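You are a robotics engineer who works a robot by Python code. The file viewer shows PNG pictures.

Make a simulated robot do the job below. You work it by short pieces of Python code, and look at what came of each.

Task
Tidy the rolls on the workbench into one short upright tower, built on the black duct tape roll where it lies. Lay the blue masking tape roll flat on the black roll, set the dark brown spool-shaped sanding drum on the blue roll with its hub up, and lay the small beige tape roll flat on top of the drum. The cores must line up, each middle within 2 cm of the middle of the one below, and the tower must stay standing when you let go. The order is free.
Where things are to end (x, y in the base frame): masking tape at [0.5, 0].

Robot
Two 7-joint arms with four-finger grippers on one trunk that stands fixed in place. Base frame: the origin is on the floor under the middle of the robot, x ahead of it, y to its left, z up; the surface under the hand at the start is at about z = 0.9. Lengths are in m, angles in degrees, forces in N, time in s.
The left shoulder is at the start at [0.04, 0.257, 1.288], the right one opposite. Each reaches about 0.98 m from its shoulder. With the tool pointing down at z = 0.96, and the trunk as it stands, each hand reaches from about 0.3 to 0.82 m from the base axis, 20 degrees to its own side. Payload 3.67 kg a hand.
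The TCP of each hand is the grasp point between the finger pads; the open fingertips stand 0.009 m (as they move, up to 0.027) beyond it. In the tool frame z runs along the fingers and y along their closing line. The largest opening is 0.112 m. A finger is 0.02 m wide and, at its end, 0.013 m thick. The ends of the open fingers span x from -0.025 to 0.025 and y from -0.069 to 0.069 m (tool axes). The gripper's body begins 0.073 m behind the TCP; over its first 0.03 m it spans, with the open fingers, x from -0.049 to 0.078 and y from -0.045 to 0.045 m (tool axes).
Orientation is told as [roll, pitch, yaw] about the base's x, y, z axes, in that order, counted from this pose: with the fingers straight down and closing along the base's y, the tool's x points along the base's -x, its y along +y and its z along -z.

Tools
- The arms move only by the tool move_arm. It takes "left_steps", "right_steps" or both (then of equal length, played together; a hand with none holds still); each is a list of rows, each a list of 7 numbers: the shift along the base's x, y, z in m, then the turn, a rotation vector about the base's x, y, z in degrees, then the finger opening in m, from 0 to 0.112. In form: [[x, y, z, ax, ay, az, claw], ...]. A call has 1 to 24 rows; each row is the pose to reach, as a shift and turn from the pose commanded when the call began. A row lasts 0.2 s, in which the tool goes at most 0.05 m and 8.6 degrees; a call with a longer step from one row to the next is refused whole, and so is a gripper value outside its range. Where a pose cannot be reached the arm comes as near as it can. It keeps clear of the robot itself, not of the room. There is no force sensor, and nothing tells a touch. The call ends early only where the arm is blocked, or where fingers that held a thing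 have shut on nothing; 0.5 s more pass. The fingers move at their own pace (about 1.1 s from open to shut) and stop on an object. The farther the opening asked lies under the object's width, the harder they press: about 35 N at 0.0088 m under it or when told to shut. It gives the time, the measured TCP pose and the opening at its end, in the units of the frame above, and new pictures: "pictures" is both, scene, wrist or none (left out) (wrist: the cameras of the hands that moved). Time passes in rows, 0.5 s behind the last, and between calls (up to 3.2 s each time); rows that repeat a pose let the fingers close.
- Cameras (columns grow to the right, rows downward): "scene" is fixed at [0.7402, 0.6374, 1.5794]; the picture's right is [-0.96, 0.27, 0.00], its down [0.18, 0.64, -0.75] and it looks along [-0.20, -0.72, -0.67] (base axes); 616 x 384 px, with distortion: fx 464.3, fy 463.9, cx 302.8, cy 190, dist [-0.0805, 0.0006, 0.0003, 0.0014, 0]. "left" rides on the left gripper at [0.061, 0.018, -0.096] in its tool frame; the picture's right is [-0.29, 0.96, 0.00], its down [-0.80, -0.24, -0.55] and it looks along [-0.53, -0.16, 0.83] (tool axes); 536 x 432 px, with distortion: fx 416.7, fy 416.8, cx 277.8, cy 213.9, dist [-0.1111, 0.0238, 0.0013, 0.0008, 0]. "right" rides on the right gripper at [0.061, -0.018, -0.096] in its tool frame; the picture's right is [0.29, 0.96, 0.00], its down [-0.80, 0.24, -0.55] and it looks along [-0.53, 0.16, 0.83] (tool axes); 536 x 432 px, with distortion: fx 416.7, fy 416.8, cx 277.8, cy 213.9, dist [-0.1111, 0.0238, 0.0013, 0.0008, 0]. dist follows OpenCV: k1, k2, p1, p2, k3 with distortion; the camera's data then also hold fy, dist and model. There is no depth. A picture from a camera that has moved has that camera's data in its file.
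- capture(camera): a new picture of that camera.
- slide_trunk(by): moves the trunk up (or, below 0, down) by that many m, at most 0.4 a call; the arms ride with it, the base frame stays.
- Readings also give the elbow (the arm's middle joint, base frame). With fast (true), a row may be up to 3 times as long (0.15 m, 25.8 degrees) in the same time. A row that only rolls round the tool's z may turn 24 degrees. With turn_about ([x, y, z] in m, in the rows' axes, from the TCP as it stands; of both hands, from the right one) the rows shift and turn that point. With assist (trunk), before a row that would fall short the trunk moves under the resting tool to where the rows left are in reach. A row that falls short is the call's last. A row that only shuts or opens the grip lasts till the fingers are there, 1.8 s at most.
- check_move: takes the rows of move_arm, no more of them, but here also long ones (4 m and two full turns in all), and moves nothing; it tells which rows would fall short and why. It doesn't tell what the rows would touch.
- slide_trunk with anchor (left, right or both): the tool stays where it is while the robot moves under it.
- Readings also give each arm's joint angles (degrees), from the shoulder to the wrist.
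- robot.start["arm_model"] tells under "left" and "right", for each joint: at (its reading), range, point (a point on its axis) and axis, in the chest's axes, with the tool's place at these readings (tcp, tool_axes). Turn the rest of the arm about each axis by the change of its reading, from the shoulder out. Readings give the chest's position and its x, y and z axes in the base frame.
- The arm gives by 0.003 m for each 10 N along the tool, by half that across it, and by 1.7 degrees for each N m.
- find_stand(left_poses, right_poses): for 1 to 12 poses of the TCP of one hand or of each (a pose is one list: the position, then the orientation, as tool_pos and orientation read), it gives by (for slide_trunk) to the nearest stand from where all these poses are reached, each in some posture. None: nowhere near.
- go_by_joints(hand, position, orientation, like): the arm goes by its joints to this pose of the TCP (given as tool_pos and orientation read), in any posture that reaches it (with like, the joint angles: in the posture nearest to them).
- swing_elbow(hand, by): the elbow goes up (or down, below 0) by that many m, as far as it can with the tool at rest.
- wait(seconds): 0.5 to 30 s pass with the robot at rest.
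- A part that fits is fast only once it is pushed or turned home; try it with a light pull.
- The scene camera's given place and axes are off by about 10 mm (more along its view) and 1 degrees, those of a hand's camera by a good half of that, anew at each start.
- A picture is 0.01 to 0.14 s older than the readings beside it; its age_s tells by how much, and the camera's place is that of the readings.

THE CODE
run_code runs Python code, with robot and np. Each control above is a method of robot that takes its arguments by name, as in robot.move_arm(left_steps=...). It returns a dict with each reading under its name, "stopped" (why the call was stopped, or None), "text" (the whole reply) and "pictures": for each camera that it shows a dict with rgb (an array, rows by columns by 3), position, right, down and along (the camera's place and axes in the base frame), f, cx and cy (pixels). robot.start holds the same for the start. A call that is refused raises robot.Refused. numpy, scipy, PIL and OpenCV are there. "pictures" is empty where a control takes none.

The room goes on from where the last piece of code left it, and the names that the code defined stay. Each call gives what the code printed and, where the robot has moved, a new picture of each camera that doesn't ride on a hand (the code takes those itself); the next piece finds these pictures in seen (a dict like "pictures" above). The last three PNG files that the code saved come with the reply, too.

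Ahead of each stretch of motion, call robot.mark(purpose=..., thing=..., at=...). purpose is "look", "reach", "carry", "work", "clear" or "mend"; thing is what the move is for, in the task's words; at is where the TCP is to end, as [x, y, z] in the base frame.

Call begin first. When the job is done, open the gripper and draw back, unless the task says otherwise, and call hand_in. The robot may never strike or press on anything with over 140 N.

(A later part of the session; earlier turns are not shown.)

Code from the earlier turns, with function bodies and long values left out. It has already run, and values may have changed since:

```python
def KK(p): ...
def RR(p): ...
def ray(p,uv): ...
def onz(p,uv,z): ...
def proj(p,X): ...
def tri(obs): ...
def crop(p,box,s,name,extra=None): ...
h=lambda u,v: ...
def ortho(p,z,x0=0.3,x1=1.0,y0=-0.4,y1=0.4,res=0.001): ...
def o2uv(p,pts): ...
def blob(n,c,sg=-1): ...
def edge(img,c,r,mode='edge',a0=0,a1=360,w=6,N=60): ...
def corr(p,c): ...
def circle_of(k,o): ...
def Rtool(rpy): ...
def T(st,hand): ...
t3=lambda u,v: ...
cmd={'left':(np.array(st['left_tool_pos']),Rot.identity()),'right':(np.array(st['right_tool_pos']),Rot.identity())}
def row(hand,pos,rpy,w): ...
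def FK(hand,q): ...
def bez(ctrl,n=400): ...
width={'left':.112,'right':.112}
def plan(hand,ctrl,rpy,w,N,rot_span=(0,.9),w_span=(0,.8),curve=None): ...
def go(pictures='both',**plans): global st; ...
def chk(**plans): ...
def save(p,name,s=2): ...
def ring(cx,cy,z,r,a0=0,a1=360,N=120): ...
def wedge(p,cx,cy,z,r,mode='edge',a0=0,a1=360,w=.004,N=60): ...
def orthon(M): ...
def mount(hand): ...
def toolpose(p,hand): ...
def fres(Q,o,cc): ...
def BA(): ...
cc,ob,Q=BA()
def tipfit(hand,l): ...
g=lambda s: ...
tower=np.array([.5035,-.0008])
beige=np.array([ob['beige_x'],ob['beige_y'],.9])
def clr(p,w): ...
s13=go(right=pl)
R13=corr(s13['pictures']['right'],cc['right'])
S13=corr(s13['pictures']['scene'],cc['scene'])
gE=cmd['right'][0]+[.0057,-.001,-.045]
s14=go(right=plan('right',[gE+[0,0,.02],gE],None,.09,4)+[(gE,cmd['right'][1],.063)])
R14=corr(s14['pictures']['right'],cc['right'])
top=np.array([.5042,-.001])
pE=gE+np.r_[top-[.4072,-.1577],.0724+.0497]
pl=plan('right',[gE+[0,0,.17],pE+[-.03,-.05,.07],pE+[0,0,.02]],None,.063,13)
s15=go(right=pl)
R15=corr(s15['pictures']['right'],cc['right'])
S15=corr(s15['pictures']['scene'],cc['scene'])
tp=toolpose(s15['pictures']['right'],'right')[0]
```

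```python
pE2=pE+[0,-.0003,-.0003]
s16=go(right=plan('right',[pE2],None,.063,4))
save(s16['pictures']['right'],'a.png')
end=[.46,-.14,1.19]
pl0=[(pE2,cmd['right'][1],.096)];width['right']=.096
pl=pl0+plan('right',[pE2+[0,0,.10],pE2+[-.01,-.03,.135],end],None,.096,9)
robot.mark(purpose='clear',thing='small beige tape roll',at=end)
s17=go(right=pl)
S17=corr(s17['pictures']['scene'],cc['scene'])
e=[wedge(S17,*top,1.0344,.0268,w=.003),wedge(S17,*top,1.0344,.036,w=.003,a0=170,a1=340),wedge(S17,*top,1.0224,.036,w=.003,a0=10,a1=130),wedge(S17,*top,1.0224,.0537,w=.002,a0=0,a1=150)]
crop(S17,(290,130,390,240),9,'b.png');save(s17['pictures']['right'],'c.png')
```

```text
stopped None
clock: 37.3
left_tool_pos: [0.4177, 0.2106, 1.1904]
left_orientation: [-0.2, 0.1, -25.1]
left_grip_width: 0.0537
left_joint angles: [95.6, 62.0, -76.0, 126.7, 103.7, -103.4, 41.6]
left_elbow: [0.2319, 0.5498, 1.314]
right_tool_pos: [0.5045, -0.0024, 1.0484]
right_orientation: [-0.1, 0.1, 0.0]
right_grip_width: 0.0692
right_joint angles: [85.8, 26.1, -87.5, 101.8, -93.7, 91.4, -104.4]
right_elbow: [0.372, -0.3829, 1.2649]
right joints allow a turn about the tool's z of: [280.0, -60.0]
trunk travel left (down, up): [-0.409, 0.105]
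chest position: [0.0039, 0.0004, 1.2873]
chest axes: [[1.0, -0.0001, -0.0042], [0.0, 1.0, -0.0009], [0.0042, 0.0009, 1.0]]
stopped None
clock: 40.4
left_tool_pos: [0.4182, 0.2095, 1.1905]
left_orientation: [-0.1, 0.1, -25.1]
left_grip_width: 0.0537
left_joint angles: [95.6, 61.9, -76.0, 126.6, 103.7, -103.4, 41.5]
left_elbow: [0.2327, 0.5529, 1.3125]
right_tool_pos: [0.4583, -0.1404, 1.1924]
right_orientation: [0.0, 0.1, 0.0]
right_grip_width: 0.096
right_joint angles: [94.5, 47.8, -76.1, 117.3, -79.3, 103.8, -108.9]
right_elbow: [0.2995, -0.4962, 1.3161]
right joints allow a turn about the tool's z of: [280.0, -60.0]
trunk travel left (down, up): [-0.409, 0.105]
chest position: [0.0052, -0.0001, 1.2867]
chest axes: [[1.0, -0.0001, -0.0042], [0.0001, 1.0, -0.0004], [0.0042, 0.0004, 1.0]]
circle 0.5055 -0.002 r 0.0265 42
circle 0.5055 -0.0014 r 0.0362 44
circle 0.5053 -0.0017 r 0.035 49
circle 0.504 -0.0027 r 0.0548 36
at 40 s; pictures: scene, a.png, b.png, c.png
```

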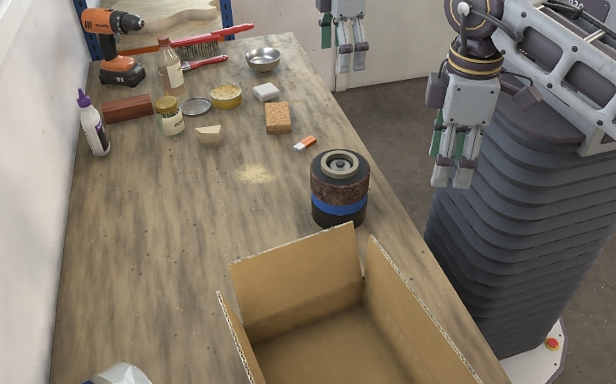

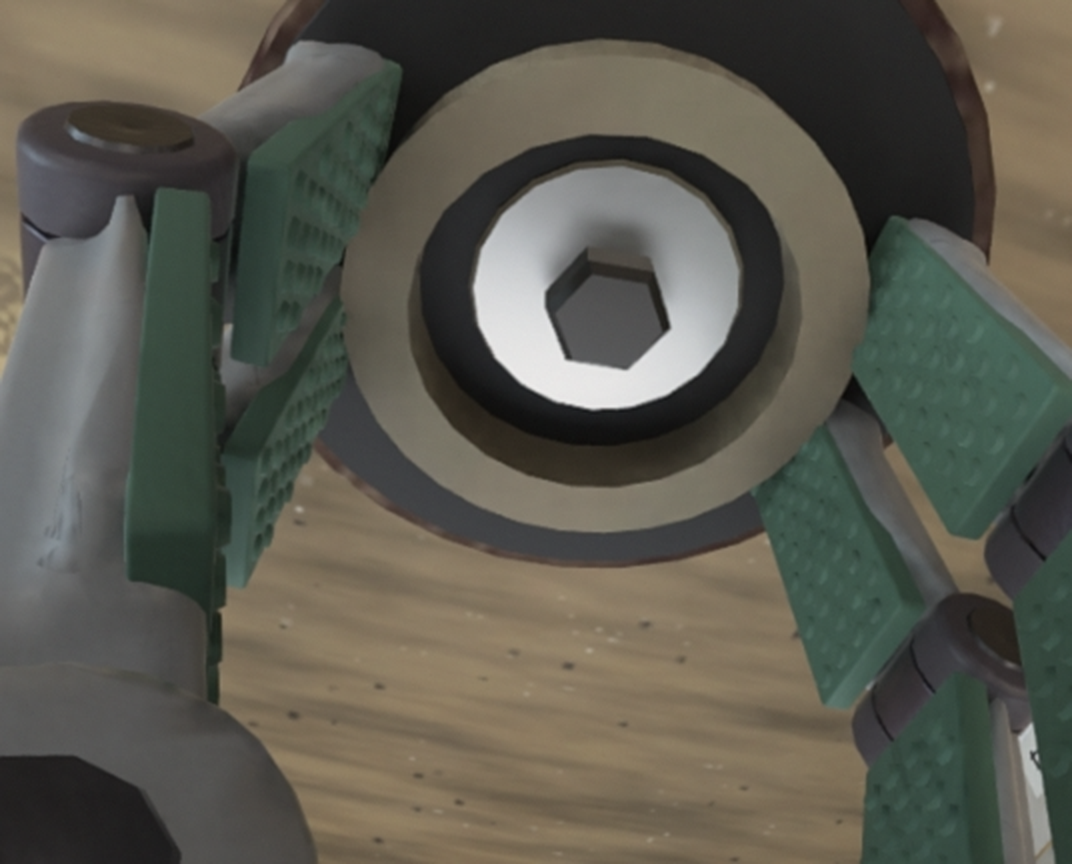

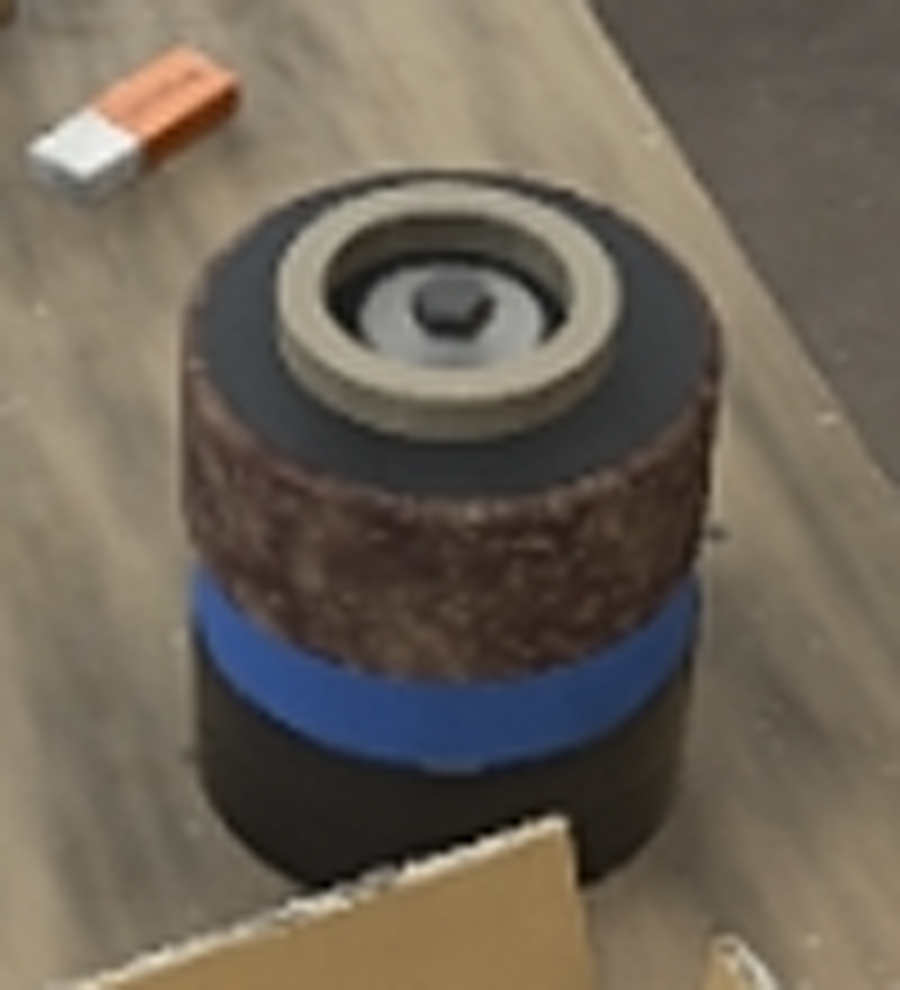

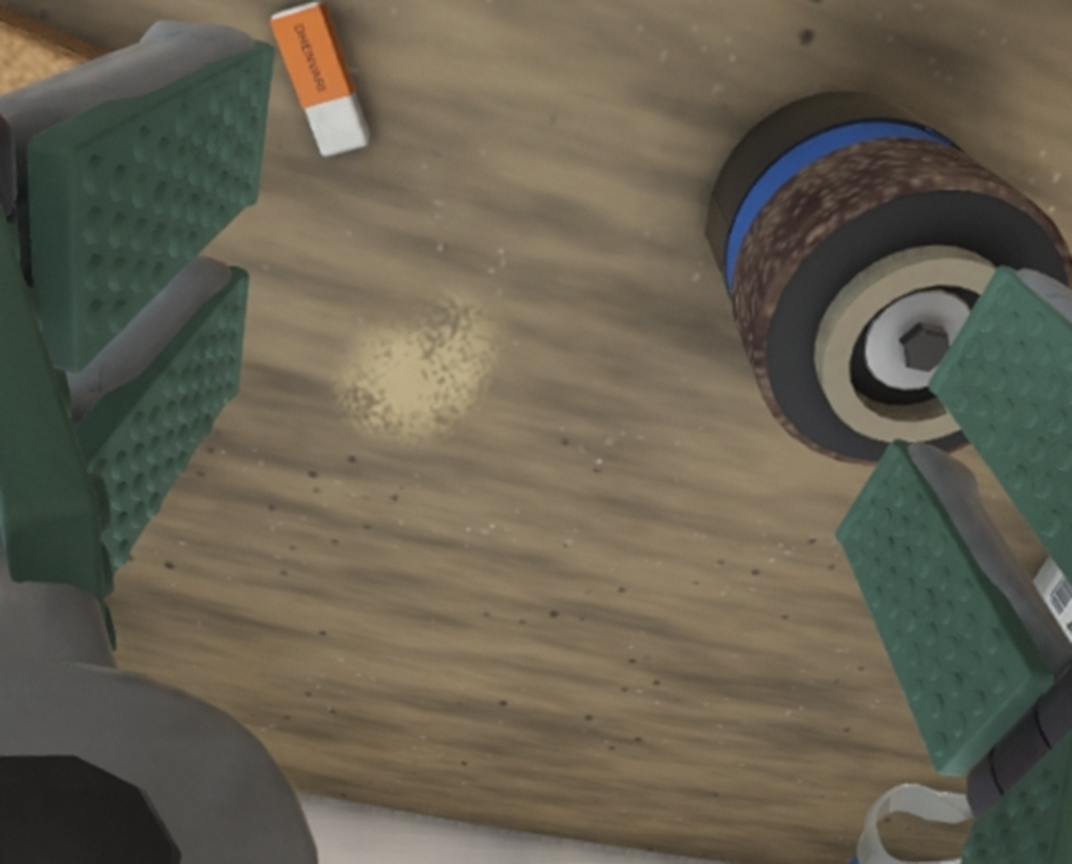

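Request:
hand_in()

```text
Handed in.
```

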